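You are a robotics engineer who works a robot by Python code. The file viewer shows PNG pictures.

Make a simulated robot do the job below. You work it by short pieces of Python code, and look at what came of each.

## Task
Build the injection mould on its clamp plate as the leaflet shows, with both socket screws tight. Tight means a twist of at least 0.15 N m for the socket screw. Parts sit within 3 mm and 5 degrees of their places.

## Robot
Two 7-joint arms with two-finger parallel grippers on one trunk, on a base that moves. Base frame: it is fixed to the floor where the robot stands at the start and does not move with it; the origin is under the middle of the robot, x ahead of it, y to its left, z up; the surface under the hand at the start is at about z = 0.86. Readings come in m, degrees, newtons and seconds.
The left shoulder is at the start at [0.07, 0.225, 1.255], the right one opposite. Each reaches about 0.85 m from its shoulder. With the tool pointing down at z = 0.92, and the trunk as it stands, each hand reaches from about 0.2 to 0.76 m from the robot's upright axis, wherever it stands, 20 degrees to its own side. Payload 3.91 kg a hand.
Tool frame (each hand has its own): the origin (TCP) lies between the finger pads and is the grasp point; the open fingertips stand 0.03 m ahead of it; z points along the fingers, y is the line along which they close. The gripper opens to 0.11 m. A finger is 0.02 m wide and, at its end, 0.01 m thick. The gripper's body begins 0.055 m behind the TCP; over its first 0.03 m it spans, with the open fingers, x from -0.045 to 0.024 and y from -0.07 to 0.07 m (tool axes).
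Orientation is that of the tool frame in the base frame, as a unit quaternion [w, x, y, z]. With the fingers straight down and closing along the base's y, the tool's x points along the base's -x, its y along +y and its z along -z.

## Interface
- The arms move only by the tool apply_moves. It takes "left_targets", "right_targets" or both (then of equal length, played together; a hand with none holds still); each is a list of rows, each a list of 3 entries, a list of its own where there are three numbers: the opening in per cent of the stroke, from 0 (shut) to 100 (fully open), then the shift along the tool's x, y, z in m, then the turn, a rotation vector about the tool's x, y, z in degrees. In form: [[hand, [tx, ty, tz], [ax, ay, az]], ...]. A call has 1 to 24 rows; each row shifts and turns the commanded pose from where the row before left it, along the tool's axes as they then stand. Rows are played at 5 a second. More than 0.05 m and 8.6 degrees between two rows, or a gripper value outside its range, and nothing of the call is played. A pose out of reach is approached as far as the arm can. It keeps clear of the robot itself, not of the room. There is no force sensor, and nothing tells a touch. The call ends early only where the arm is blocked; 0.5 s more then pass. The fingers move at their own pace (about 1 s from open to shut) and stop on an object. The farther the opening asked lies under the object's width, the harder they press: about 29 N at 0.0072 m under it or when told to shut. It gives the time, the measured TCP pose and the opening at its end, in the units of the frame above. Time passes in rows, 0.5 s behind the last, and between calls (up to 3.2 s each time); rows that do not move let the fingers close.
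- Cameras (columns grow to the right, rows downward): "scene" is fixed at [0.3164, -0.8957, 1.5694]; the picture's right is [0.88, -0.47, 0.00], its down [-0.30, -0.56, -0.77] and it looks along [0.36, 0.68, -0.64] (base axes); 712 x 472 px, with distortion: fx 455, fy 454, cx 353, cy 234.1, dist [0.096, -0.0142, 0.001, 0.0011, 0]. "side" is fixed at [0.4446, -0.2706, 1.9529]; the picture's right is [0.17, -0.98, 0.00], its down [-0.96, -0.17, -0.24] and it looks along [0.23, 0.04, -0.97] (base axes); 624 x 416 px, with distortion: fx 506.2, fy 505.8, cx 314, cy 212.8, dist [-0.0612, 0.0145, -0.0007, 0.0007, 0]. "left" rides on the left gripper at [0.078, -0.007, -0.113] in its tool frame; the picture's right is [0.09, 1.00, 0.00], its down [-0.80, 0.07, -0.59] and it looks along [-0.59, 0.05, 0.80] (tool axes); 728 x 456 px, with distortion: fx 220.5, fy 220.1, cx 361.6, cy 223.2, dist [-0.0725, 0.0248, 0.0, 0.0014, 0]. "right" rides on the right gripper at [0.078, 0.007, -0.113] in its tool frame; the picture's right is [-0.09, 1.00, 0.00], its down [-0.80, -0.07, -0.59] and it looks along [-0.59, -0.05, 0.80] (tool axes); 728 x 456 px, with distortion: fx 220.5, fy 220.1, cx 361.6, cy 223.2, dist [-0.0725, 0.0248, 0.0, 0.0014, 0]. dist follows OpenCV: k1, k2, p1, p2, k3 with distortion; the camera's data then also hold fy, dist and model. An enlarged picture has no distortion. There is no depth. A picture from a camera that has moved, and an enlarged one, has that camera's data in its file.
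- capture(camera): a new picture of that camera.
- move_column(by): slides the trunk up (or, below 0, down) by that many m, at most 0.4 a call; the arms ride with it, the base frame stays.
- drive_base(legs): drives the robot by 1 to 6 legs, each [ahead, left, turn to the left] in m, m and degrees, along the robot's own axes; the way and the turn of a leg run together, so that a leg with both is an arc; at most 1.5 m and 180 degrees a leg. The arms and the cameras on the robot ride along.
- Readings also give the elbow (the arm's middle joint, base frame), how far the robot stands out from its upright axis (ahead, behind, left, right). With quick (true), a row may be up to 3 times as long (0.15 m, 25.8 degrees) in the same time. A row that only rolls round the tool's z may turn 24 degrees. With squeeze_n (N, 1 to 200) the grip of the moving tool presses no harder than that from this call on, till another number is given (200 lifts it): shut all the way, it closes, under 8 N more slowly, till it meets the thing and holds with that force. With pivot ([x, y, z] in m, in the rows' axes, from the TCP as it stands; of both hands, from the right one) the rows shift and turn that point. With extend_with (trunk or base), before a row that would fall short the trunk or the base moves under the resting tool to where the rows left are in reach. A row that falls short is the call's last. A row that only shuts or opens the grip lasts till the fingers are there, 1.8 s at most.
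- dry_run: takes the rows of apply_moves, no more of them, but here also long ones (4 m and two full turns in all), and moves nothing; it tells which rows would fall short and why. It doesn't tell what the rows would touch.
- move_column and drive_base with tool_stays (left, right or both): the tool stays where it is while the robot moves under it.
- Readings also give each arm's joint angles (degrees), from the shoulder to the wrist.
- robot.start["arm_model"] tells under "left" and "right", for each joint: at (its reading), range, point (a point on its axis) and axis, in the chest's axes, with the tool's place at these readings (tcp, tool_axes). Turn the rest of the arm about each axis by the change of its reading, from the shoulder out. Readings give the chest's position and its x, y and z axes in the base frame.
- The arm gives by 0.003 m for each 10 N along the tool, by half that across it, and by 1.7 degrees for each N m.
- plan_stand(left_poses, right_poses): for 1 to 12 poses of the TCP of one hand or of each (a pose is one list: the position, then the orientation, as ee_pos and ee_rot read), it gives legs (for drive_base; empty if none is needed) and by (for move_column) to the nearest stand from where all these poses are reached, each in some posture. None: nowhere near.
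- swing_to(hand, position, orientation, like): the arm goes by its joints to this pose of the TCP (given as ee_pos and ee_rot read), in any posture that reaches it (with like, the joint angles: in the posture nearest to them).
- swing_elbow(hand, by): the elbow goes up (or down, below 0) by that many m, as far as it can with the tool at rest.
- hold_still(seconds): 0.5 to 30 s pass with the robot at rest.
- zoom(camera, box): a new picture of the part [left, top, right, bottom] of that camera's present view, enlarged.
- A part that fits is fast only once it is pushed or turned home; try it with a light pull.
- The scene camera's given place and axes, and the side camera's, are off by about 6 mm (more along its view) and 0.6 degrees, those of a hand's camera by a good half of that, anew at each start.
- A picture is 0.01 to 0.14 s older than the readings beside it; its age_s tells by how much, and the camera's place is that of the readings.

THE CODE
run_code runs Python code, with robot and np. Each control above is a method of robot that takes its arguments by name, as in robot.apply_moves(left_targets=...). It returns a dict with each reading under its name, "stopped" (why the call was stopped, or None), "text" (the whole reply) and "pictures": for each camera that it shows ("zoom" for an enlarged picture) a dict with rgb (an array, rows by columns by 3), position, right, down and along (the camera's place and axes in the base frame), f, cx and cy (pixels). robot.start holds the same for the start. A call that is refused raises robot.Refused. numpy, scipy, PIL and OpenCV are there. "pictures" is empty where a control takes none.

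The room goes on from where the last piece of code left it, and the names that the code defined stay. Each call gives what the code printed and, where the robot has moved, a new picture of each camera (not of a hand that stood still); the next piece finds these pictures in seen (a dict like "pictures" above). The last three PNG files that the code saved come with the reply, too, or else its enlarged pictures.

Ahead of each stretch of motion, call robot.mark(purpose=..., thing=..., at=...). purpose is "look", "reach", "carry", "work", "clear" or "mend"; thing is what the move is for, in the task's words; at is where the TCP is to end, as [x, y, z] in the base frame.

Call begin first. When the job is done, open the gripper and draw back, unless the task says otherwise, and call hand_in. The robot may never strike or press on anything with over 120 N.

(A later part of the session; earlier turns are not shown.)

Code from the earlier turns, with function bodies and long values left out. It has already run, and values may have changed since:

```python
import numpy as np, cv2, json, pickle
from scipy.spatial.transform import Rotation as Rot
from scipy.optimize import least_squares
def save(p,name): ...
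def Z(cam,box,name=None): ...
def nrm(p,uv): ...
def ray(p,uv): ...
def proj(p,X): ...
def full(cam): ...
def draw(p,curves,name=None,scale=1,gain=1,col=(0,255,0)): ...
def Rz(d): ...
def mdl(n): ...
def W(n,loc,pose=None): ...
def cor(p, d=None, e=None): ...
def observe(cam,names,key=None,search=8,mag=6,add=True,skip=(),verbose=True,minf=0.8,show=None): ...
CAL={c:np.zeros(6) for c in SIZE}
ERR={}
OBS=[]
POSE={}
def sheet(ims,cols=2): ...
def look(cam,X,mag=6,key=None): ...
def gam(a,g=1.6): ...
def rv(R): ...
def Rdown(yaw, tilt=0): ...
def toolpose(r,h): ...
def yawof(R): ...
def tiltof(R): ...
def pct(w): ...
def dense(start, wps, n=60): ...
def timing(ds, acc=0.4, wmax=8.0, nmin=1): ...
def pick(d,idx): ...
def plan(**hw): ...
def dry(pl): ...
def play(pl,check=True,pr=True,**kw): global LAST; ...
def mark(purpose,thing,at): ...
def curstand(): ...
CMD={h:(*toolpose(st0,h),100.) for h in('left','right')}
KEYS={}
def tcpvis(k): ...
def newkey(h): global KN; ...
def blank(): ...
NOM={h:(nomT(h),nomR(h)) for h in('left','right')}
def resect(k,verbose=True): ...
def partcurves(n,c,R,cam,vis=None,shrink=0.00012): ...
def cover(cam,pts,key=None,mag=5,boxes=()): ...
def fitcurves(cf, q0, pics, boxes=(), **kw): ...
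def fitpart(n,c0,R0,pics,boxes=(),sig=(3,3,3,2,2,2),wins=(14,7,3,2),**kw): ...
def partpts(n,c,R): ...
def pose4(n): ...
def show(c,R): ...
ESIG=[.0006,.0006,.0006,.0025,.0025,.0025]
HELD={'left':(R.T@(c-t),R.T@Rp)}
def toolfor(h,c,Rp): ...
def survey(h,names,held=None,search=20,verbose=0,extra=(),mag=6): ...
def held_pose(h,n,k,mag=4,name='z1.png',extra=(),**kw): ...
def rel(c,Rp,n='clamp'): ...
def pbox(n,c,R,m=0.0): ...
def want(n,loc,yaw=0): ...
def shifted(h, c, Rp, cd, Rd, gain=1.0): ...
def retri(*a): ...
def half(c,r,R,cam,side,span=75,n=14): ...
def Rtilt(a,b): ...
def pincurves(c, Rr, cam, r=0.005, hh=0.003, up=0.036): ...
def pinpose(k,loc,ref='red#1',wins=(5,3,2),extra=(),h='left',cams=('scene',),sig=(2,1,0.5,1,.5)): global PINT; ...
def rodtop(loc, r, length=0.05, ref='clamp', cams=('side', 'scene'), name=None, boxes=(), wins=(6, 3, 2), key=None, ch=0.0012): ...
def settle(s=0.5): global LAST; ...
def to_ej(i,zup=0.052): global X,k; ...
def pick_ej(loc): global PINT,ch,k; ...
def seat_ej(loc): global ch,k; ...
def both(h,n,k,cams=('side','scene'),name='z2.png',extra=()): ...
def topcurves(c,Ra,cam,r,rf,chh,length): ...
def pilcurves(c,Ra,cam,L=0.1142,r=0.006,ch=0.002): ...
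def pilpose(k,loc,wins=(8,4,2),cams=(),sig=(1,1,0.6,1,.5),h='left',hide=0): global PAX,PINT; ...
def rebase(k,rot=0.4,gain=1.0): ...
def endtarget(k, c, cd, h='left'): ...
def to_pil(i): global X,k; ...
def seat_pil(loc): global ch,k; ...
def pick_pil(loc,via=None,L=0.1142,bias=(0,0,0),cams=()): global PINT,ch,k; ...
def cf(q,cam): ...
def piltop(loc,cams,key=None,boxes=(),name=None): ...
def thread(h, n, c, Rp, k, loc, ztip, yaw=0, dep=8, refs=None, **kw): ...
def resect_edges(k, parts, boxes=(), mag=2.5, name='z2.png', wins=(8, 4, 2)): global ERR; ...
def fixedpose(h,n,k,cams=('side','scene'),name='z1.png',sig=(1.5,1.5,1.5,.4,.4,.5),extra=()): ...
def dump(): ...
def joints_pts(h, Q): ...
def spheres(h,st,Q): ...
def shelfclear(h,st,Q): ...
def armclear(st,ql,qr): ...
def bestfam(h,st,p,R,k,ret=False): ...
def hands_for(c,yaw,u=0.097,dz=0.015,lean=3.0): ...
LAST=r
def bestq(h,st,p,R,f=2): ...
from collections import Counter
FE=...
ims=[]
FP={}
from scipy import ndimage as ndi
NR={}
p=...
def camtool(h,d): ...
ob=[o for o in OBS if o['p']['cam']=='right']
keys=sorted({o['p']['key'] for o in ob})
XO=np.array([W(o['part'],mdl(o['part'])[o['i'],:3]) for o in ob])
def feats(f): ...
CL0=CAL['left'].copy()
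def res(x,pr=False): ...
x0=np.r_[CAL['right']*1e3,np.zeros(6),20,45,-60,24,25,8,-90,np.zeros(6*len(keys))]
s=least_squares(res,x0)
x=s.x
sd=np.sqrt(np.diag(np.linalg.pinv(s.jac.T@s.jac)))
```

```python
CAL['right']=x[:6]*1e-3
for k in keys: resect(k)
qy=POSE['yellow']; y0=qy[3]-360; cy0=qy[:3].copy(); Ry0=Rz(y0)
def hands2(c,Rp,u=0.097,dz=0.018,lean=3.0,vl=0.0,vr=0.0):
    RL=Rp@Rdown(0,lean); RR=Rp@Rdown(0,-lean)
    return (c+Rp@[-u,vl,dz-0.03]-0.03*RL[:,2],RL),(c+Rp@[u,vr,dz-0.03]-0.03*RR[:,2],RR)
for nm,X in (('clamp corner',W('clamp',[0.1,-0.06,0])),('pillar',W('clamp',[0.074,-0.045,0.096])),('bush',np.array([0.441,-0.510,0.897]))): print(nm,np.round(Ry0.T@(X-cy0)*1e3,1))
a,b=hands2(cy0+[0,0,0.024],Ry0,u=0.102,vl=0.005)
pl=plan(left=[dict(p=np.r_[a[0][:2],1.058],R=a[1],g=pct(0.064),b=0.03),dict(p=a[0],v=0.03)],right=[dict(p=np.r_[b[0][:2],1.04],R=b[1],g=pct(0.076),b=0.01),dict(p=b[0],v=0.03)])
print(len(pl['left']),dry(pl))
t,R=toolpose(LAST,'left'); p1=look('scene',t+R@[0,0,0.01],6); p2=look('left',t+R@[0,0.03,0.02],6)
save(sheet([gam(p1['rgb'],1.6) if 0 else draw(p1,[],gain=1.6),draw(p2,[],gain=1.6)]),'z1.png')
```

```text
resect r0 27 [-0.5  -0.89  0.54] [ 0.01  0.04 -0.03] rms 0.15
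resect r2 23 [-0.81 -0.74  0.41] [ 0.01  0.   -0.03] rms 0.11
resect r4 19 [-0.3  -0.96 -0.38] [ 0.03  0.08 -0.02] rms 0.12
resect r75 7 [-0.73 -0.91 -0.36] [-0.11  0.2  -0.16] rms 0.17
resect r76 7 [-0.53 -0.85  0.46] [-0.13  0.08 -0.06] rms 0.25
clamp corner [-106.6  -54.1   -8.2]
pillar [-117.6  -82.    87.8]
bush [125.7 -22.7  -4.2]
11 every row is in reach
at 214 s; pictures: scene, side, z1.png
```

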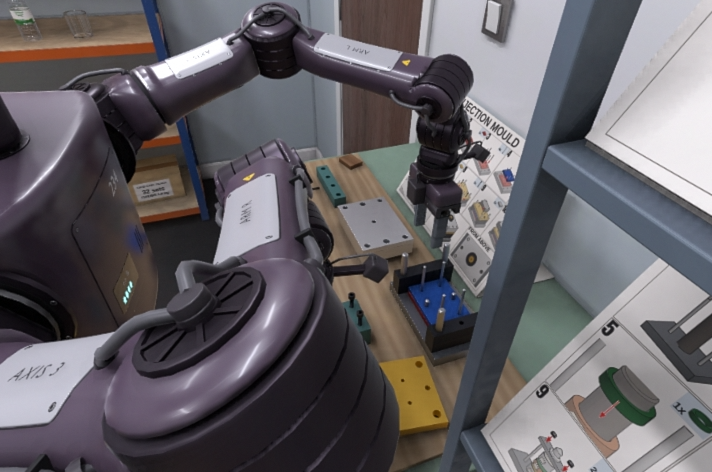

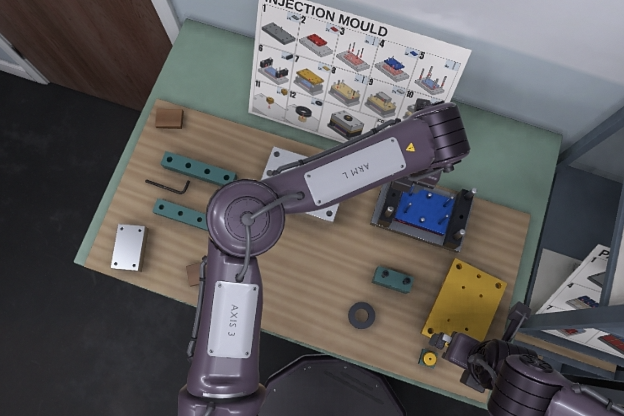

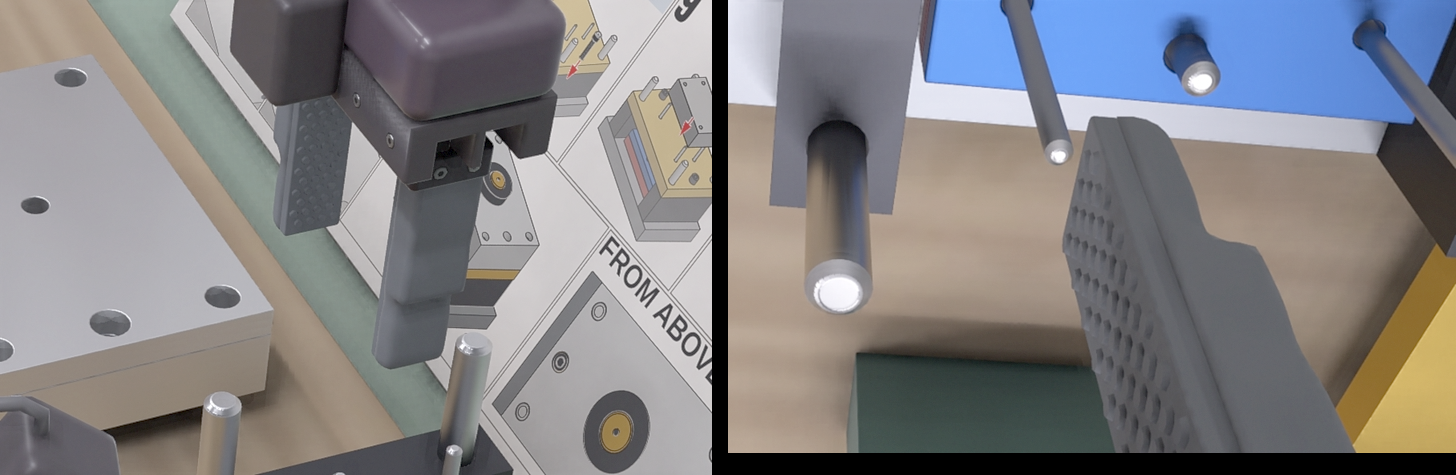

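```python
mark('reach','yellow plate',hands2(cy0,Ry0)[0][0])
play(pl); settle()
kl=survey('left',['yellow','clamp'],search=20,verbose=1,extra=[pbox('spB#2',*pose4('spB#2'))]); kr=survey('right',['yellow'],search=20,verbose=1)
def relh(k,c,Rp):
    t,R=tcpvis(k); tip=t+0.03*R[:,2]; Q=Rp.T@R
    print(k,'tip in plate',np.round(Rp.T@(tip-c)*1e3,2),'yaw %.2f'%yawof(Q),'lean',np.round(tiltof(Q),2))
relh(kl,cy0,Ry0); relh(kr,cy0,Ry0); blank()
```

```text
11 rows left p [ 652.6 -601.7  942.1] yaw 163.10 tilt [-2.71  1.21] w 63.6 | meas-cmd [ 0.5  1.9 -1.1] [ 0.34 -0.16  0.09] q [98, -16, -126, 47, -66, 34, -22]
right p [ 453.6 -537.3  942.1] yaw 163.20 tilt [ 2.9  -0.77] w 76.1 | meas-cmd [-1.9  0.9 -1.1] [ 0.09 -0.03  0.21] q [109, 21, -119, 124, -62, -1, 8]
t 216.8 base [0.1428, -0.3673, -17.8] chest [0.1473, -0.3737, 1.261] stopped None
left yellow 4 off [0.22 1.7 ] d 8.93 0.08 1.00 
left yellow 6 off [0.54 1.78] d 6.56 0.07 1.00 
left yellow 8 off [0.42 1.55] d 6.54 0.04 1.00 
resect l77 3 [ 0.5  -1.23  0.56] [-0.14  0.08  0.1 ] rms 0.19
right yellow 1 off [1.16 0.29] d 12.99 0.15 1.00 
right yellow 3 off [ 0.91 -0.06] d 12.97 0.14 1.00 
right yellow 5 off [1.09 0.19] d 8.96 0.22 0.98 
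right yellow 7 off [0.98 0.25] d 6.47 0.11 0.98 
right yellow 9 off [0.82 0.21] d 6.60 0.13 1.00 
resect r78 5 [-0.56 -0.35  0.56] [ 0.02  0.13 -0.09] rms 0.32
l77 tip in plate [-101.57    3.9    10.34] yaw 0.06 lean [ 3.17 -0.15]
r78 tip in plate [102.66   0.26  12.76] yaw 0.01 lean [-2.98 -0.17]
at 217 s; pictures: scene, right, left, side, z1.png
```

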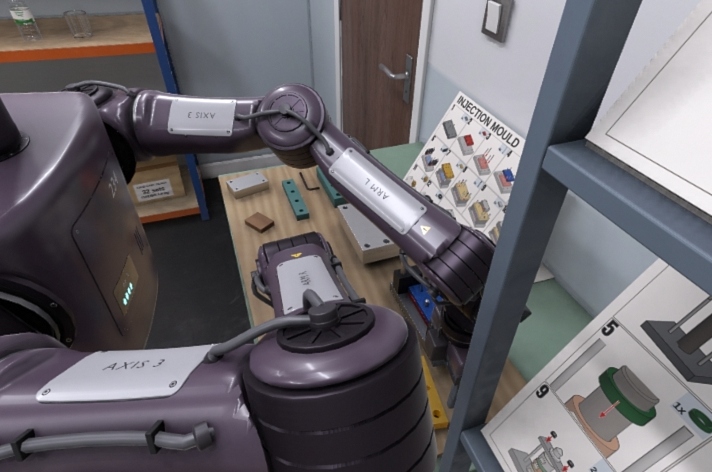

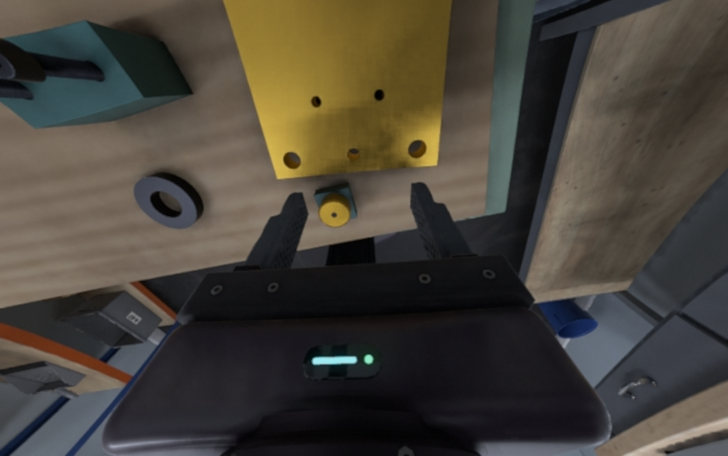

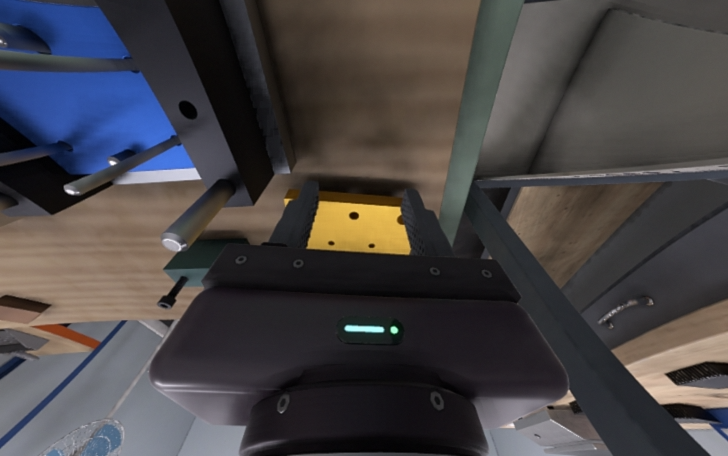

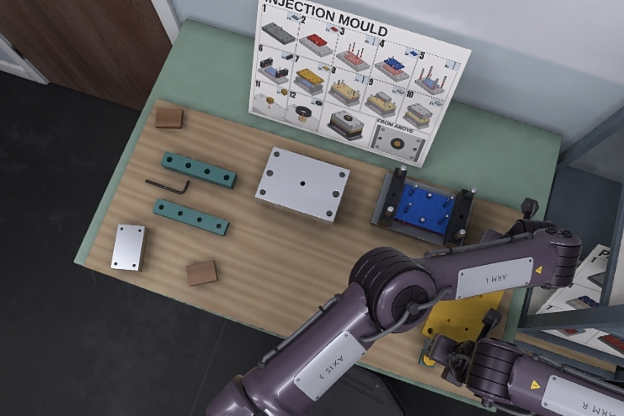

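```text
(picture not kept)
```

```python
rebase(kl,rot=0.3); rebase(kr,rot=0.3)
a1,b1=hands2(cy0,Ry0,u=0.1005,vl=0.005); a2,b2=hands2(cy0,Ry0,u=0.0915,vl=0.005)
mark('reach','yellow plate',a2[0])
pl=plan(left=[dict(p=a1[0],R=a1[1],v=0.012,b=0.002),dict(p=a2[0],v=0.003)],right=[dict(p=b1[0],R=b1[1],v=0.012,b=0.002),dict(p=b2[0],v=0.003)])
play(pl); settle()
kl=survey('left',['yellow'],search=20,verbose=1); kr=survey('right',['yellow'],search=20,verbose=1)
relh(kl,cy0,Ry0); relh(kr,cy0,Ry0)
def relr(c,Rp):
    for h in('left','right'):
        t,R=toolpose(LAST,h); tip=t+0.03*R[:,2]; Q=Rp.T@R
        print(h,'read tip in plate',np.round(Rp.T@(tip-c)*1e3,2),'yaw %.2f'%yawof(Q),'lean',np.round(tiltof(Q),2))
relr(cy0,Ry0)
save(sheet([draw(look('left',cy0+Ry0@[-0.087,0,-0.008],3,kl),[],gain=1.5),draw(look('right',cy0+Ry0@[0.087,0,0],3,kr),[],gain=1.5)]),'z1.png')
```

```text
vis-cmd [-0.03  1.08 -1.66] [0.19 0.12 0.05]
vis-cmd [-0.73 -0.14  0.76] [ 0.17 -0.03  0.02]
6 rows left p [ 646.6 -600.6  920.9] yaw 163.09 tilt [-2.23  0.56] w 63.6 | meas-cmd [ 4.5 -0.1  1.7] [-0.31 -0.64  0.1 ] q [96, -15, -126, 49, -65, 30, -21]
right p [ 460.8 -539.8  918. ] yaw 163.09 tilt [ 2.23 -0.56] w 76.1 | meas-cmd [-4.8  1.5 -1.2] [0.31 0.64 0.1 ] q [105, 20, -122, 120, -61, -3, 6]
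t 218.8 base [0.1429, -0.3673, -17.8] chest [0.1477, -0.3738, 1.261] stopped None
left yellow 4 off [0.43 0.44] d 8.92 0.09 1.00 
resect l79 1 [-0.2  -0.31  0.1 ] [-0.04  0.04  0.04] rms 0.02
right yellow 1 off [0.42 1.57] d 13.07 0.18 1.00 
right yellow 3 off [0.24 1.66] d 13.04 0.17 1.00 
right yellow 5 off [0.36 1.64] d 9.00 0.23 0.94 
right yellow 7 off [0.39 1.61] d 6.54 0.15 1.00 
right yellow 9 off [0.3  1.71] d 6.67 0.14 1.00 
resect r80 5 [-0.24 -1.43 -0.06] [-0.1   0.06 -0.09] rms 0.23
l79 tip in plate [-96.73   4.63 -10.41] yaw 0.12 lean [2.2  0.21]
r80 tip in plate [ 96.22  -0.01 -13.1 ] yaw 0.06 lean [-2.27  0.01]
left read tip in plate [-96.17   3.88 -10.13] yaw 0.09 lean [2.19 0.1 ]
right read tip in plate [ 96.87   0.04 -13.03] yaw 0.09 lean [-2.19 -0.1 ]
at 219 s; pictures: scene, right, left, side, z1.png
```

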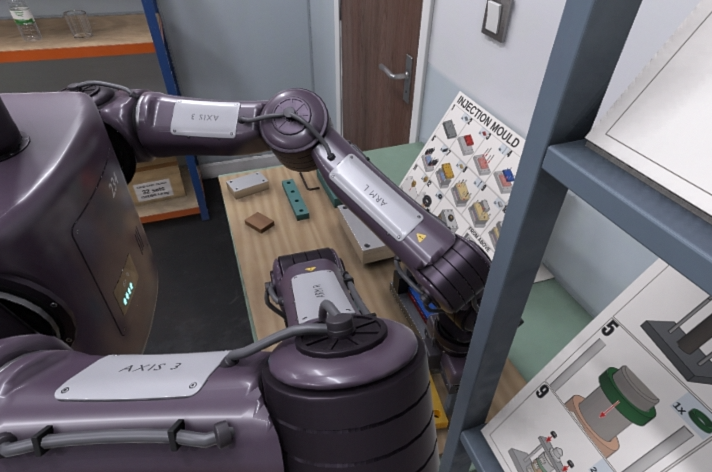

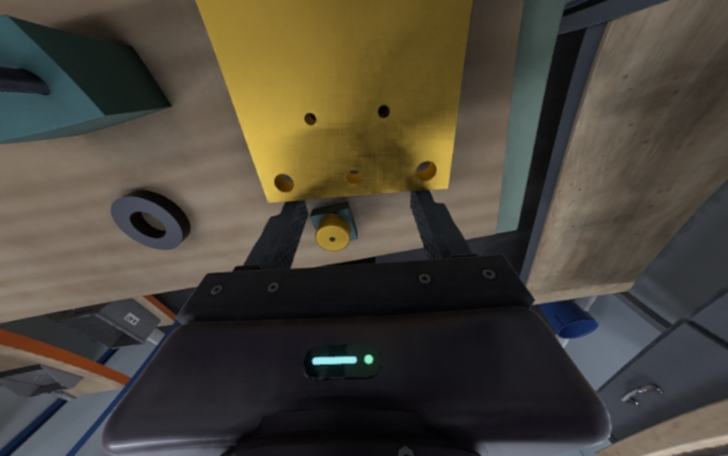

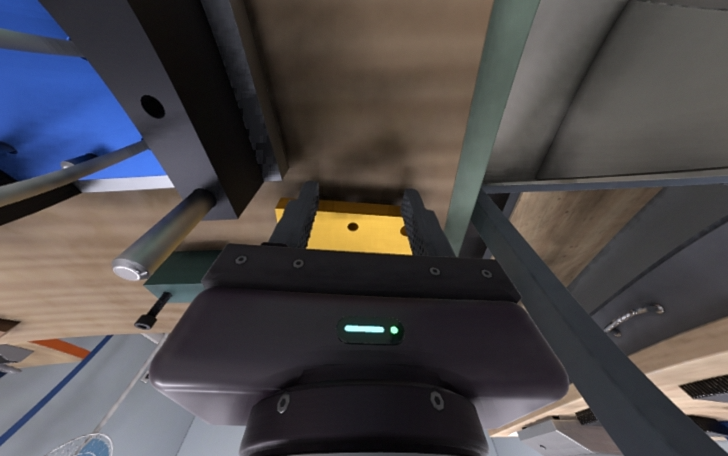

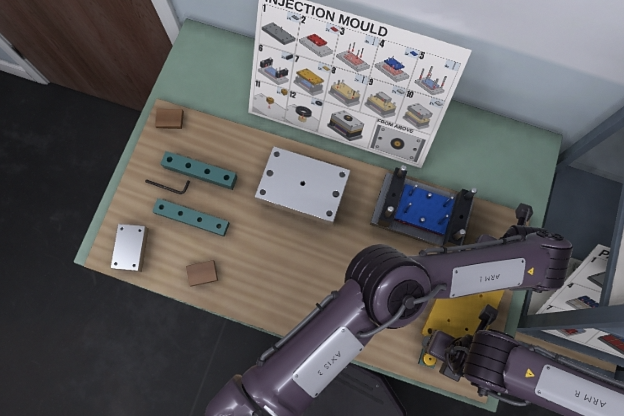

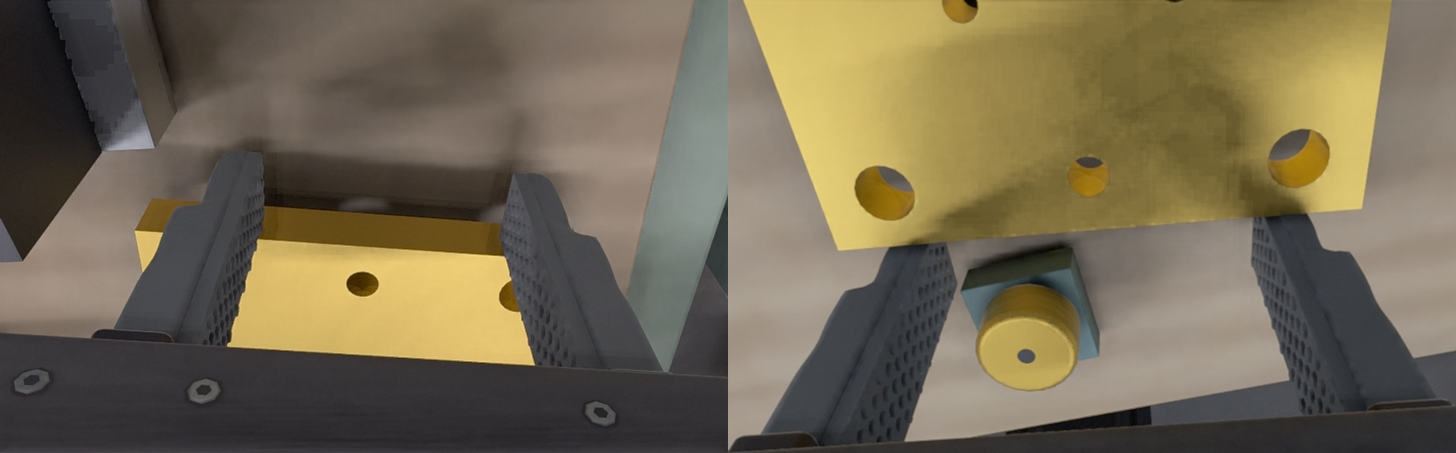

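```python
open('lib16.py','w').write('''
def take2(c,Rp):
    global PC,REL2
    PC=(np.array(c,float),Rp); REL2={h:(Rp.T@(CMD[h][0]-c),Rp.T@CMD[h][1]) for h in('left','right')}
def plan2(wps,wmax=6.0,acc=0.25):
    # wps for the held plate's frame; g: extra squeeze of each hand in m
    X,R,G,V=dense((PC[0],PC[1],0),wps); ds={}
    for h,(a,Ra) in REL2.items():
        s=np.array([-np.sign(a[0]),0,0]); ds[h]=(X+R.apply(a+G[:,None]*s),R*Rot.from_matrix(Ra),0*G+CMD[h][2],V)
    idx=timing(list(ds.values()),acc=acc,wmax=wmax); pl={h:pick(d,idx) for h,d in ds.items()}
    return pl,(X[-1],R[-1].as_matrix()),pick((X,R,G,V),idx)
def go2(wps,check=True,**kw):
    pl,end,_=plan2(wps,**kw); r=play(pl,check=check); take2(*end); return r
def defl():
    for h in('left','right'):
        t,R=toolpose(LAST,h); print(h,'give (plate axes)',np.round(PC[1].T@(t-CMD[h][0])*1e3,2),np.round(np.degrees(PC[1].T@rv(R@CMD[h][1].T)),2))
''')
exec(open('lib16.py').read())
take2(cy0,Ry0); defl()
for h,k in (('left',kl),('right',kr)):
    t,R=tcpvis(k); HELD[h]=(R.T@(qy[:3]-t),R.T@Rz(qy[3]))
H0={h:HELD[h] for h in HELD}
c,Rp=held_pose('right','yellow',kr,name=None); c,Rp=held_pose('left','yellow',kl,name=None,sig=(2,2,2,.5,.5,.5)); H0={h:HELD[h] for h in HELD}
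mark('carry','yellow plate',CMD['left'][0]+[0,0,0.012])
go2([dict(p=cy0+[0,0,0.012],v=0.004)]); settle(); defl()
kl=newkey('left'); kr=newkey('right')
c,Rp=held_pose('right','yellow',kr,name='z1.png'); c2,Rp2=held_pose('left','yellow',kl,name='z2.png',sig=(2,2,2,.5,.5,.5))
for h in('left','right'): print(h,'slip',np.round((HELD[h][0]-H0[h][0])*1e3,2),np.round(np.degrees(rv(HELD[h][1]@H0[h][1].T)),2))
```

```text
left give (plate axes) [-4.24 -1.17  1.89] [0.09 0.81 0.1 ]
right give (plate axes) [ 4.95  0.09 -1.01] [-0.09 -0.81  0.1 ]
fit [ 0.06 -0.    0.14 -0.13 -0.06  0.01] sd [0.01 0.02 0.03 0.03 0.03 0.01] inl [(9, 328), (74, 328), (23, 328), (95, 328)]
held [ 554.62 -568.49  901.39] yaw 163.00 tilt [-0.06  0.13] in tool [96.73  0.1  20.6 ]
fit [-0.76  0.28 -0.98  0.15  0.06 -0.01] sd [0.06 0.12 0.21 0.15 0.13 0.1 ] inl [(62, 62)]
held [ 553.8  -568.2   900.27] yaw 162.99 tilt [ 0.06 -0.15] in tool [-97.82  -4.86  24.3 ]
4 rows left p [ 642.9 -600.4  934.7] yaw 162.97 tilt [-2.8   0.65] w 63.6 | meas-cmd [0.8 0.1 3.5] [-0.23 -0.07 -0.01] q [98, -14, -125, 51, -66, 31, -21]
right p [ 464.3 -538.7  930.6] yaw 162.98 tilt [ 2.55 -0.73] w 76.1 | meas-cmd [-1.3  2.6 -0.6] [ 0.15  0.31 -0.02] q [107, 20, -120, 121, -62, -1, 6]
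t 220.5 base [0.1428, -0.3672, -17.8] chest [0.1473, -0.3727, 1.2601] stopped None
left give (plate axes) [-0.78 -0.53  2.99] [0.1 0.  0.1]
right give (plate axes) [ 1.86 -2.11 -0.61] [-0.07 -0.23 -0.02]
fit [1.33 0.8  2.44 0.27 1.76 1.52] sd [0.02 0.05 0.27 0.12 0.21 0.04] inl [(0, 328), (12, 328), (8, 328), (22, 328)]
held [ 558.74 -566.34  918.05] yaw 164.63 tilt [ 1.11 -0.03] in tool [97.89 -1.06 18.21]
fit [ 0.04 -0.63  0.63 -0.16 -0.25 -0.14] sd [0.76 0.88 1.48 0.48 0.39 0.48] inl [(4, 62)]
held [ 548.98 -566.91  914.78] yaw 162.63 tilt [ 0.68 -0.24] in tool [-97.63  -4.27  23.67]
left slip [ 0.19  0.59 -0.64] [-0.07  0.28  0.14]
right slip [ 1.16 -1.16 -2.39] [-0.18 -1.76 -1.53]
at 221 s; pictures: scene, right, left, side, z1.png, z2.png
```

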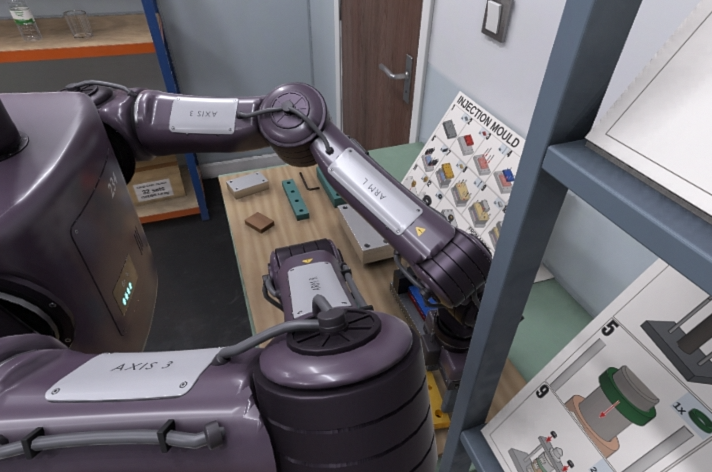

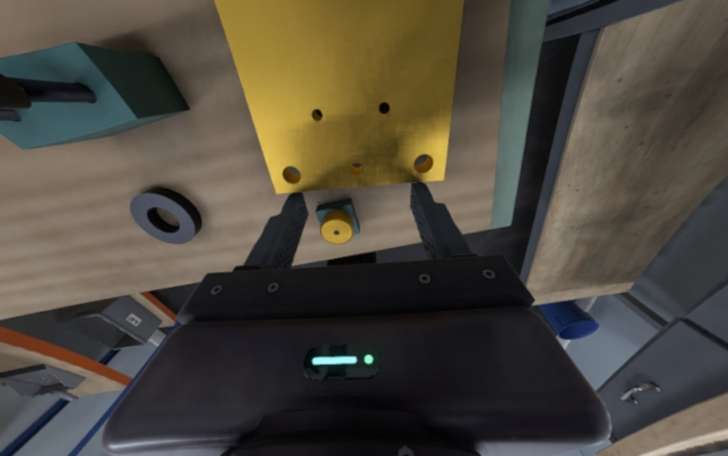

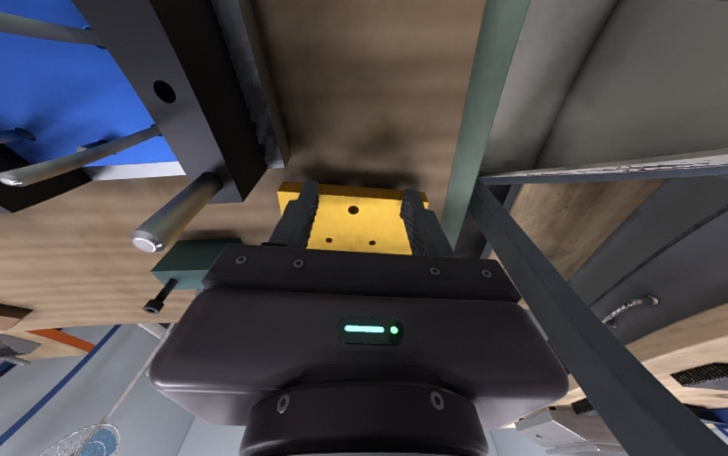

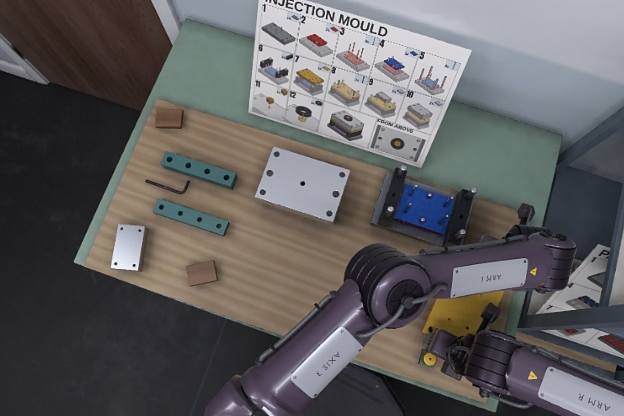

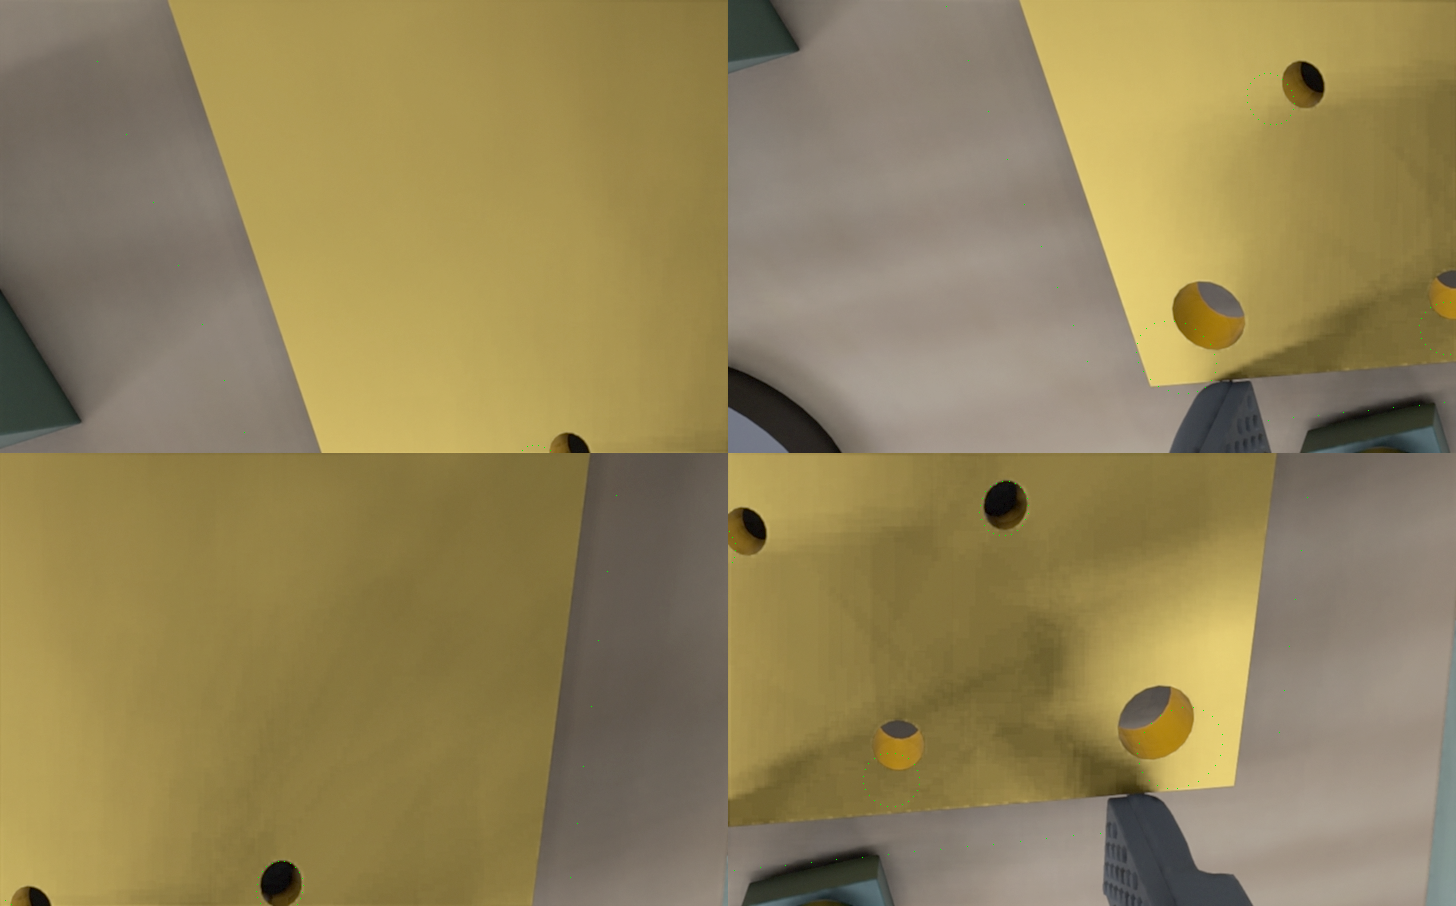

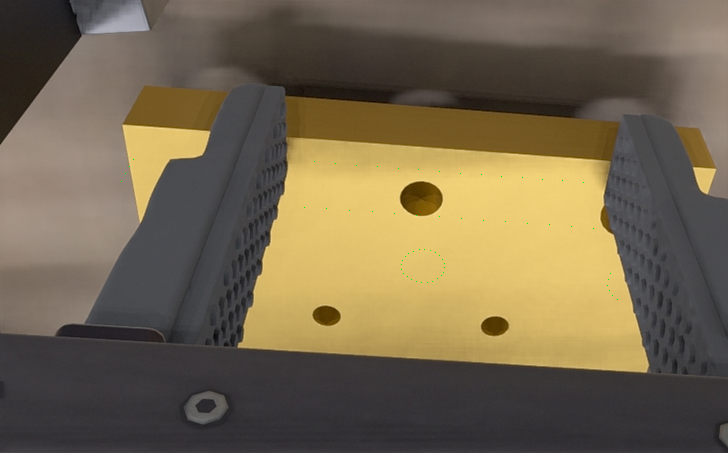

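```python
kr=survey('right',['yellow'],search=25,verbose=1); kl=survey('left',['yellow'],search=25,verbose=1)
observe('scene',['yellow'],search=12,add=False); observe('side',['yellow'],search=12,add=False)
relh(kl,cy0,Ry0); relh(kr,cy0,Ry0)
for k,v in KEYS.items():
    if k[0]=='l' and 'cmd' in v and v['cmd'] is not None:
        t,R=toolpose(v['r'],'left'); print(k,v['r']['time'],np.round(t*1e3).astype(int),'w %.1f'%(v['r']['left_grip_width']*1e3),'g %.0f'%(v['cmd'][2]*1.1),'read-cmd',np.round((t-v['cmd'][0])*1e3,1),'vis-cmd z %.1f'%((tcpvis(k)[0]-v['cmd'][0])[2]*1e3))
```

```text
right yellow 1 off [ 2.49 -0.26] d 13.09 0.18 1.00 
right yellow 3 off [ 2.31 -0.04] d 13.06 0.18 1.00 
right yellow 5 off [ 2.48 -0.15] d 8.98 0.22 0.95 
right yellow 7 off [ 2.54 -0.16] d 6.57 0.15 1.00 
right yellow 9 off [ 2.46 -0.01] d 6.66 0.12 1.00 
resect r83 5 [-1.95  0.05 -0.44] [ 0.02  0.24 -0.13] rms 0.2
left yellow 4 off [ 2.02 -0.05] d 9.00 0.07 1.00 
left yellow 6 off [2.01 0.08] d 6.62 0.07 1.00 
left yellow 8 off [2.11 0.01] d 6.59 0.03 1.00 
resect l84 3 [-1.47  0.17  0.03] [0.02 0.1  0.13] rms 0.21
scene yellow 0 off [ 2.93 -0.9 ] d 12.86 0.15 0.92 
scene yellow 4 off [ 2.96 -0.96] d 8.92 0.12 0.95 
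side yellow 7 off [ 3.07 -0.91] d 6.51 0.06 1.00 
side yellow 9 off [ 3.04 -0.89] d 6.56 0.10 1.00 
l84 tip in plate [-89.65   5.1    2.12] yaw 0.02 lean [3.21 0.25]
r83 tip in plate [96.27 -1.45 -0.02] yaw 0.04 lean [-2.62 -0.01]
l1 2.2 [ 484   77 1180] w 109.8 g 110 read-cmd [0. 0. 0.] vis-cmd z -0.1
l3 6.8 [ 560 -512 1182] w 109.8 g 110 read-cmd [0. 0. 0.] vis-cmd z -0.1
l5 11.3 [875 142 961] w 109.8 g 110 read-cmd [ 4.7  1.  -3.7] vis-cmd z -3.6
l6 13.3 [867 142 917] w 103.5 g 98 read-cmd [-1.9 -0.2  0.1] vis-cmd z 0.2
l7 15.3 [867 142 917] w 79.7 g 0 read-cmd [-2.3 -0.2  0.5] vis-cmd z 0.6
l8 20.3 [ 747 -461  972] w 79.7 g 0 read-cmd [ 0.4 -2.6  0.7] vis-cmd z 0.1
l9 21.2 [ 748 -458  962] w 79.7 g 0 read-cmd [ 0.7  0.9 -0. ] vis-cmd z 0.6
l10 22.2 [ 746 -458  949] w 79.7 g 0 read-cmd [-0.5  0.4 -1. ] vis-cmd z 0.1
l11 23.2 [ 747 -459  926] w 79.7 g 0 read-cmd [-0.2 -0.6  1.1] vis-cmd z 0.8
l12 28.0 [639 -31 984] w 30.4 g 30 read-cmd [ 0.3 -2.1 -1. ] vis-cmd z -1.1
l13 30.6 [639 -28 945] w 4.0 g 0 read-cmd [0.6 0.7 0.9] vis-cmd z 1.2
l14 35.0 [ 759 -497  987] w 4.0 g 0 read-cmd [-1.3  1.  -1.7] vis-cmd z -1.4
l15 35.9 [ 761 -498  980] w 4.0 g 0 read-cmd [-0.3 -0.9 -1.5] vis-cmd z -0.0
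l16 37.2 [ 762 -497  974] w 4.0 g 0 read-cmd [ 0.8 -0.3 -0.2] vis-cmd z 0.9
l17 42.8 [644  14 987] w 25.8 g 26 read-cmd [-1.9 -1.1  0.5] vis-cmd z 2.0
l18 44.7 [644  17 943] w 4.4 g 0 read-cmd [-1.3  1.1 -1.1] vis-cmd z 0.1
l19 48.6 [ 719 -493  984] w 4.4 g 0 read-cmd [-1.8 -1.8 -2.6] vis-cmd z -2.5
l20 50.1 [ 723 -490  980] w 4.4 g 0 read-cmd [2.3 1.6 0.8] vis-cmd z 0.4
l21 50.6 [ 723 -490  980] w 4.4 g 0 read-cmd [2.3 1.5 0.9] vis-cmd z 0.6
l22 52.0 [ 722 -490  974] w 4.4 g 0 read-cmd [0.7 0.8 0.6] vis-cmd z 0.7
l23 57.5 [653  60 986] w 24.8 g 26 read-cmd [ 0.8 -0.2  2.3] vis-cmd z 2.2
l24 59.5 [652  60 942] w 4.1 g 0 read-cmd [-0.1  0.4 -2.4] vis-cmd z -1.0
l25 64.6 [ 768 -423  981] w 4.1 g 0 read-cmd [-3.5 -0.3 -2. ] vis-cmd z -1.4
l26 65.5 [ 772 -422  978] w 4.1 g 0 read-cmd [-0.4  0.6 -0.6] vis-cmd z -0.1
l27 66.6 [ 773 -422  972] w 4.1 g 0 read-cmd [ 1.5  0.2 -0.3] vis-cmd z 0.5
l28 72.5 [659 104 984] w 25.8 g 26 read-cmd [ 0.9 -0.7  1.1] vis-cmd z 1.9
l29 74.5 [658 104 944] w 3.9 g 0 read-cmd [-0.6 -0.3 -0.6] vis-cmd z -0.4
l30 79.9 [ 730 -418  983] w 3.9 g 0 read-cmd [-2.6 -1.7 -0.5] vis-cmd z -0.9
l31 80.8 [ 732 -416  981] w 3.9 g 0 read-cmd [-1.   0.1  1.2] vis-cmd z 0.9
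l32 82.0 [ 733 -416  974] w 3.9 g 0 read-cmd [0.8 0.3 1.3] vis-cmd z 0.8
l33 86.5 [536 -12 944] w 103.8 g 104 read-cmd [ 2.5  1.4 -0.9] vis-cmd z 0.3
l34 90.0 [533 -14 914] w 79.9 g 0 read-cmd [-0.4 -0.8 -2.1] vis-cmd z -1.8
l35 94.5 [ 745 -460 1020] w 79.9 g 0 read-cmd [-1.8 -1.5  2.1] vis-cmd z 1.3
l36 95.5 [ 746 -456 1011] w 79.9 g 0 read-cmd [-0.2  2.2 -0.4] vis-cmd z -0.7
l37 97.1 [ 746 -459 1002] w 79.9 g 0 read-cmd [-0.8 -1.  -0.7] vis-cmd z -0.2
l38 99.0 [ 748 -458  950] w 79.9 g 0 read-cmd [ 1.1 -0.4 -0.8] vis-cmd z 0.6
l39 100.1 [ 746 -458  936] w 79.9 g 0 read-cmd [-0.1 -0.5  1.6] vis-cmd z 2.0
l40 105.9 [ 748  -25 1018] w 31.6 g 32 read-cmd [ 2.5  0.1 -1. ] vis-cmd z -0.3
l41 108.2 [744 -25 973] w 11.2 g 0 read-cmd [-1.4 -0.3  0.1] vis-cmd z 1.5
l42 112.9 [ 782 -544 1006] w 11.2 g 0 read-cmd [ 1.6 -5.3  2. ] vis-cmd z 2.9
l43 114.1 [ 779 -538  997] w 11.2 g 0 read-cmd [-1.2  0.2 -1.2] vis-cmd z -0.8
l44 115.8 [ 780 -538  984] w 11.2 g 0 read-cmd [ 0.3  0.3 -1.2] vis-cmd z -0.6
l45 116.8 [ 780 -539  978] w 11.2 g 0 read-cmd [ 0.4 -0.7  3.9] vis-cmd z 4.2
l46 117.9 [ 781 -538  981] w 11.2 g 0 read-cmd [ 0.7  0.6 -0.5] vis-cmd z -0.4
l47 123.7 [ 750   24 1018] w 31.0 g 32 read-cmd [-2.1  4.3 -3.3] vis-cmd z -3.3
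l48 125.6 [752  20 973] w 11.5 g 0 read-cmd [ 0.2 -0.1 -0.1] vis-cmd z -0.1
l49 130.4 [ 689 -525 1003] w 11.2 g 0 read-cmd [-2.2 -2.2  2.1] vis-cmd z 2.1
l50 132.1 [ 690 -525  986] w 11.2 g 0 read-cmd [-0.8 -0.3 -1. ] vis-cmd z -0.6
l51 133.2 [ 690 -524  977] w 11.2 g 0 read-cmd [-0.5  0.7  1.4] vis-cmd z 2.1
l52 139.7 [ 759   67 1019] w 31.0 g 32 read-cmd [ 0.4  2.8 -2.1] vis-cmd z -2.3
l53 141.9 [758  65 974] w 11.4 g 0 read-cmd [-0.7  0.9  0.8] vis-cmd z 0.5
l54 146.9 [ 803 -390 1002] w 11.3 g 0 read-cmd [-0.3  0.3 -0.2] vis-cmd z -0.8
l55 146.9 [ 803 -390 1002] w 11.3 g 0 read-cmd [-0.3  0.3 -0.2] vis-cmd z -0.5
l56 148.4 [ 803 -392  988] w 11.3 g 0 read-cmd [ 0.  -0.1  0.2] vis-cmd z 0.5
l57 149.5 [ 802 -392  977] w 11.3 g 0 read-cmd [-1.   0.3  0.8] vis-cmd z 2.4
l58 154.8 [ 765  110 1021] w 31.4 g 32 read-cmd [-0.2  0.8 -0.1] vis-cmd z 0.6
l59 156.7 [764 108 974] w 11.3 g 0 read-cmd [-0.6 -0.7  0.4] vis-cmd z 0.1
l60 162.0 [ 712 -378 1001] w 11.3 g 0 read-cmd [-2.1 -1.  -1.4] vis-cmd z -0.9
l61 163.5 [ 715 -378  988] w 11.3 g 0 read-cmd [ 1.  -0.1  0.6] vis-cmd z 0.2
l62 164.6 [ 714 -379  976] w 11.3 g 0 read-cmd [ 0.3 -0.7  0.5] vis-cmd z 2.0
l63 167.9 [ 633 -365  955] w 42.1 g 42 read-cmd [ 0.4  0.3 -1. ] vis-cmd z -0.2
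l64 169.7 [ 632 -365  929] w 25.5 g 0 read-cmd [-0.7  0.7  0.5] vis-cmd z -0.3
l65 175.0 [ 743 -534 1054] w 25.4 g 0 read-cmd [-0.1 -1.6  1. ] vis-cmd z 1.3
l66 176.8 [ 742 -532 1037] w 25.4 g 0 read-cmd [-1.3  0.5 -1.1] vis-cmd z -1.6
l67 178.4 [ 742 -530  958] w 25.4 g 0 read-cmd [-1.4  2.6 -1.8] vis-cmd z -1.3
l68 179.4 [ 744 -531  949] w 25.4 g 0 read-cmd [-0.3  1.6 -0.3] vis-cmd z 0.9
l69 185.1 [866  -6 956] w 43.6 g 44 read-cmd [-1.8  0.5 -1.8] vis-cmd z -0.2
l70 187.3 [868  -6 927] w 25.9 g 0 read-cmd [-0.1  0.4 -1.1] vis-cmd z -0.8
l71 192.5 [ 760 -384 1052] w 25.9 g 0 read-cmd [ 2.4  0.7 -1.5] vis-cmd z -0.7
l72 194.1 [ 756 -384 1038] w 25.9 g 0 read-cmd [-1.2  1.5  0.1] vis-cmd z 0.6
l73 195.8 [ 757 -385  957] w 25.9 g 0 read-cmd [-1.4  0.5 -0.9] vis-cmd z -0.3
l74 196.8 [ 756 -385  950] w 25.9 g 0 read-cmd [-2.2  0.7  0.8] vis-cmd z 1.0
l77 217.3 [ 652 -602  942] w 63.6 g 64 read-cmd [ 0.4  1.7 -1. ] vis-cmd z -1.7
l79 219.3 [ 646 -601  921] w 63.6 g 64 read-cmd [ 4.4 -0.1  1.9] vis-cmd z 1.6
l81 221.0 [ 643 -600  934] w 63.6 g 64 read-cmd [0.9 0.3 3. ] vis-cmd z 1.9
l84 221.0 [ 643 -600  934] w 63.6 g 64 read-cmd [0.9 0.3 3. ] vis-cmd z 2.1
at 221 s; pictures: 1430_zoom.png, 1431_zoom.png, 1432_zoom.png
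```

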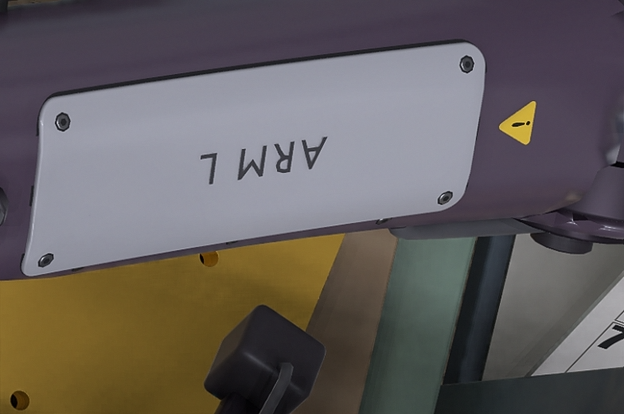

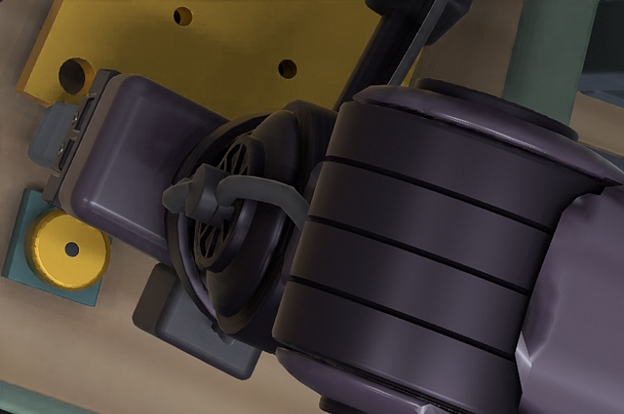

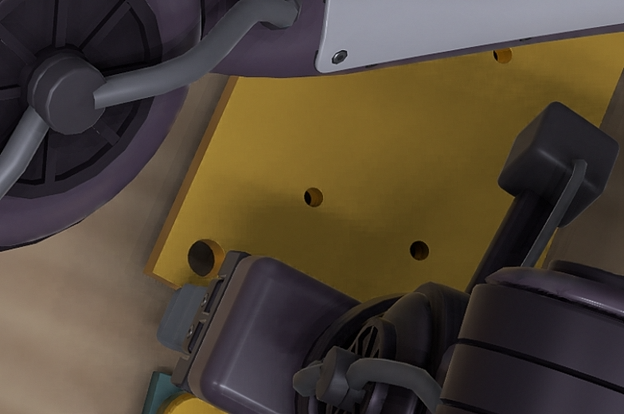

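```python
POSE['yellow#0']=POSE['yellow'].copy()
OBS[:]=[o for o in OBS if not(o['part']=='yellow' and o['p'].get('key') not in('r83','l84'))]
POSE['yellow']=POSE['yellow']+[0.0030,-0.00092,0,0]; resect('r83'); resect('l84')
qy=POSE['yellow']; cy0=qy[:3].copy(); qc=POSE['clamp']; cd=W('clamp',[0,0,0.061]); Rd=Rz(qc[3]); yd=qc[3]
def corner(c,Rp,sx,sy,th,w,lean=2.0,cam=1,depth=0.012,L=0.087,Wd=0.06,push=0.0):
    # fingers astride the corner (sx,sy); th: angle of the closing line to the end face; cam=1: camera outward
    t=np.radians(th); A=np.array([sx*L,sy*(Wd-w*np.cos(t)),0]); B=np.array([sx*(L-w*np.sin(t)),sy*Wd,0]); n=np.array([sx*np.cos(t),sy*np.sin(t),0])
    la=np.radians(lean); z=-n*np.sin(la)-np.array([0,0,np.cos(la)]); xo=n*np.cos(la)-np.array([0,0,np.sin(la)]); x=cam*xo; R=np.c_[x,np.cross(z,x),z]
    tip=(A+B)/2-[0,0,depth]+0.01*xo-n*push
    return c+Rp@(tip-0.03*z),Rp@R
def ev(st,fl,fr,path,pr=False):
    out=[]
    for c,Rp in path:
        ql,ml=bestq('left',st,*fl(c,Rp))
        if ql is None: return None
        qr,mr=bestq('right',st,*fr(c,Rp))
        if qr is None: return None
        o=[ml,mr,1e3*shelfclear('left',st,ql[None])[0],1e3*shelfclear('right',st,qr[None])[0],1e3*armclear(st,ql,qr)]; out.append(o)
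        if pr: print(np.round(o),np.round(ql).astype(int),np.round(qr).astype(int))
    return np.min(out,0)
zt=1.012
def mid(f,g): return (np.r_[(cy0+(cd-cy0)*f)[:2],zt],Rz(y0+(yd-y0)*g))
path=[(cy0,Ry0),mid(0,0),mid(.3,.4),mid(.65,.75),mid(1,1),(cd,Rd)]
import itertools,time
t0=time.time(); st=curstand()
print('present',ev(st,lambda c,R:hands2(c,R)[0],lambda c,R:hands2(c,R)[1],path,True))
for syl,syr in((-1,1),(1,-1),(-1,-1)):
  for th,w in(((45,0.03),(35,0.045),(30,0.066)) if syl!=syr else ((30,0.07),(22,0.065))):
    for lean in (3,9):
        best=[]
        for l,hd,z in itertools.product((-0.42,-0.345,-0.27),(-30,-20,-9.5,0,10),(1.26,)):
            s=(0.195,l,hd,z); e=ev(s,lambda c,R:corner(c,R,-1,syl,th,w,lean),lambda c,R:corner(c,R,1,syr,th,w,lean,-1),path)
            if e is not None: best.append((min(e[0],e[1],e[2]/3,e[3]/3,e[4]/2),s,np.round(e)))
        best.sort(key=lambda b:-b[0]); print(syl,syr,th,w,lean,best[:2])
print(time.time()-t0)
```

```text
resect r83 5 [ 0.39 -0.69 -0.22] [-0.06 -0.02 -0.13] rms 0.23
resect l84 3 [ 0.89 -0.55  0.15] [-0.03 -0.06  0.13] rms 0.14
[ 7. 24. 62. 84. 31.] [  89  -16 -115   37  -76   21  -34] [ 106   20 -122  120  -60   -3    5]
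[  8.  17.  60. 114.  38.] [ 108  -15 -122   49  -74   39  -25] [ 121   25 -114  127  -66   14    9]
[ 19.  24. 176.  80.  75.] [ 114    4 -128   68  -64   38   15] [ 124   25 -122  115  -60   19  -43]
[ 19.  23. 266.  34.  78.] [ 115   18 -128   77  -64   32   42] [ 118   14 -124   88  -60   28  -90]
[ 18.  13. 321.  70.  55.] [ 115   25 -128   76  -66   30   59] [ 108  -10 -133   46  -64   46 -129]
[ 20.  13. 325.  65.  61.] [ 107   26 -126   74  -64   23   58] [ 100  -10 -130   42  -64   39 -131]
present [ 6.5473 12.9429 60.4401 33.669  31.0428]
-1 1 45 0.03 3 [(np.float64(-12.462883384006297), (0.195, -0.42, 10, 1.26), array([  5.,   4., 122., -37.,  62.]))]
-1 1 45 0.03 9 []
-1 1 35 0.045 3 [(np.float64(0.12373233104675622), (0.195, -0.345, 0, 1.26), array([  5.,   4., 116.,   0.,  45.])), (np.float64(-11.209925174078974), (0.195, -0.42, 10, 1.26), array([  2.,   5., 110., -34.,  53.]))]
-1 1 35 0.045 9 []
-1 1 30 0.066 3 [(np.float64(1.3272843565679329), (0.195, -0.345, 0, 1.26), array([  3.,  10., 104.,   4.,  36.])), (np.float64(-10.1399356767162), (0.195, -0.42, 10, 1.26), array([  0.,   6.,  99., -30.,  37.]))]
-1 1 30 0.066 9 []
1 -1 45 0.03 3 [(np.float64(-3.8906104839445366), (0.195, -0.345, -20, 1.26), array([13.,  6.,  7., 76., -8.])), (np.float64(-8.706793627500968), (0.195, -0.42, -9.5, 1.26), array([ 12.,  12.,   4.,  35., -17.]))]
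1 -1 45 0.03 9 [(np.float64(-11.612693485742874), (0.195, -0.42, -20, 1.26), array([ 10.,   1., -16.,  47., -23.])), (np.float64(-15.723353196347354), (0.195, -0.345, -20, 1.26), array([  5.,  14., -23.,  55., -31.]))]
1 -1 35 0.045 3 [(np.float64(1.3661237632743053), (0.195, -0.345, -20, 1.26), array([14.,  2., 19., 82.,  3.])), (np.float64(-4.5431215026410685), (0.195, -0.42, -9.5, 1.26), array([14., 10., 16., 38., -9.]))]
1 -1 35 0.045 9 [(np.float64(-4.581313606870013), (0.195, -0.345, -20, 1.26), array([ 9., 12., -9., 54., -9.])), (np.float64(-7.5160310638910754), (0.195, -0.27, -30, 1.26), array([  9.,   1.,  -5., 108., -15.]))]
1 -1 30 0.066 3 [(np.float64(-0.35173689667525665), (0.195, -0.42, -9.5, 1.26), array([14.,  7., 29., 45., -1.])), (np.float64(-17.593893374180084), (0.195, -0.27, -20, 1.26), array([  0.,  10.,  38.,  95., -35.]))]
1 -1 30 0.066 9 [(np.float64(2.648050822433854), (0.195, -0.345, -20, 1.26), array([13.,  8.,  8., 64., 10.])), (np.float64(-0.4877110180587195), (0.195, -0.42, -9.5, 1.26), array([11., 16.,  4., 13., -1.]))]
-1 -1 30 0.07 3 [(np.float64(12.281500062954736), (0.195, -0.345, -9.5, 1.26), array([ 19.,  19., 113.,  52.,  25.])), (np.float64(9.16250587418989), (0.195, -0.27, -20, 1.26), array([ 18.,   9., 117.,  95.,  25.]))]
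-1 -1 30 0.07 9 [(np.float64(17.939412016789362), (0.195, -0.27, -20, 1.26), array([ 21.,  18., 124.,  80.,  58.])), (np.float64(10.011600615039102), (0.195, -0.345, -9.5, 1.26), array([ 19.,  23., 120.,  30.,  46.]))]
-1 -1 22 0.065 3 [(np.float64(15.692950587931628), (0.195, -0.345, -9.5, 1.26), array([ 18.,  19., 108.,  49.,  31.])), (np.float64(9.132427950370698), (0.195, -0.27, -20, 1.26), array([ 18.,   9., 112.,  92.,  36.]))]
-1 -1 22 0.065 9 [(np.float64(17.179684964982783), (0.195, -0.27, -20, 1.26), array([ 19.,  17., 114.,  79.,  62.])), (np.float64(8.88894016275671), (0.195, -0.345, -9.5, 1.26), array([ 16.,  22., 110.,  27.,  49.]))]
5.856083631515503
at 221 s; pictures: none, as the robot has not moved
```

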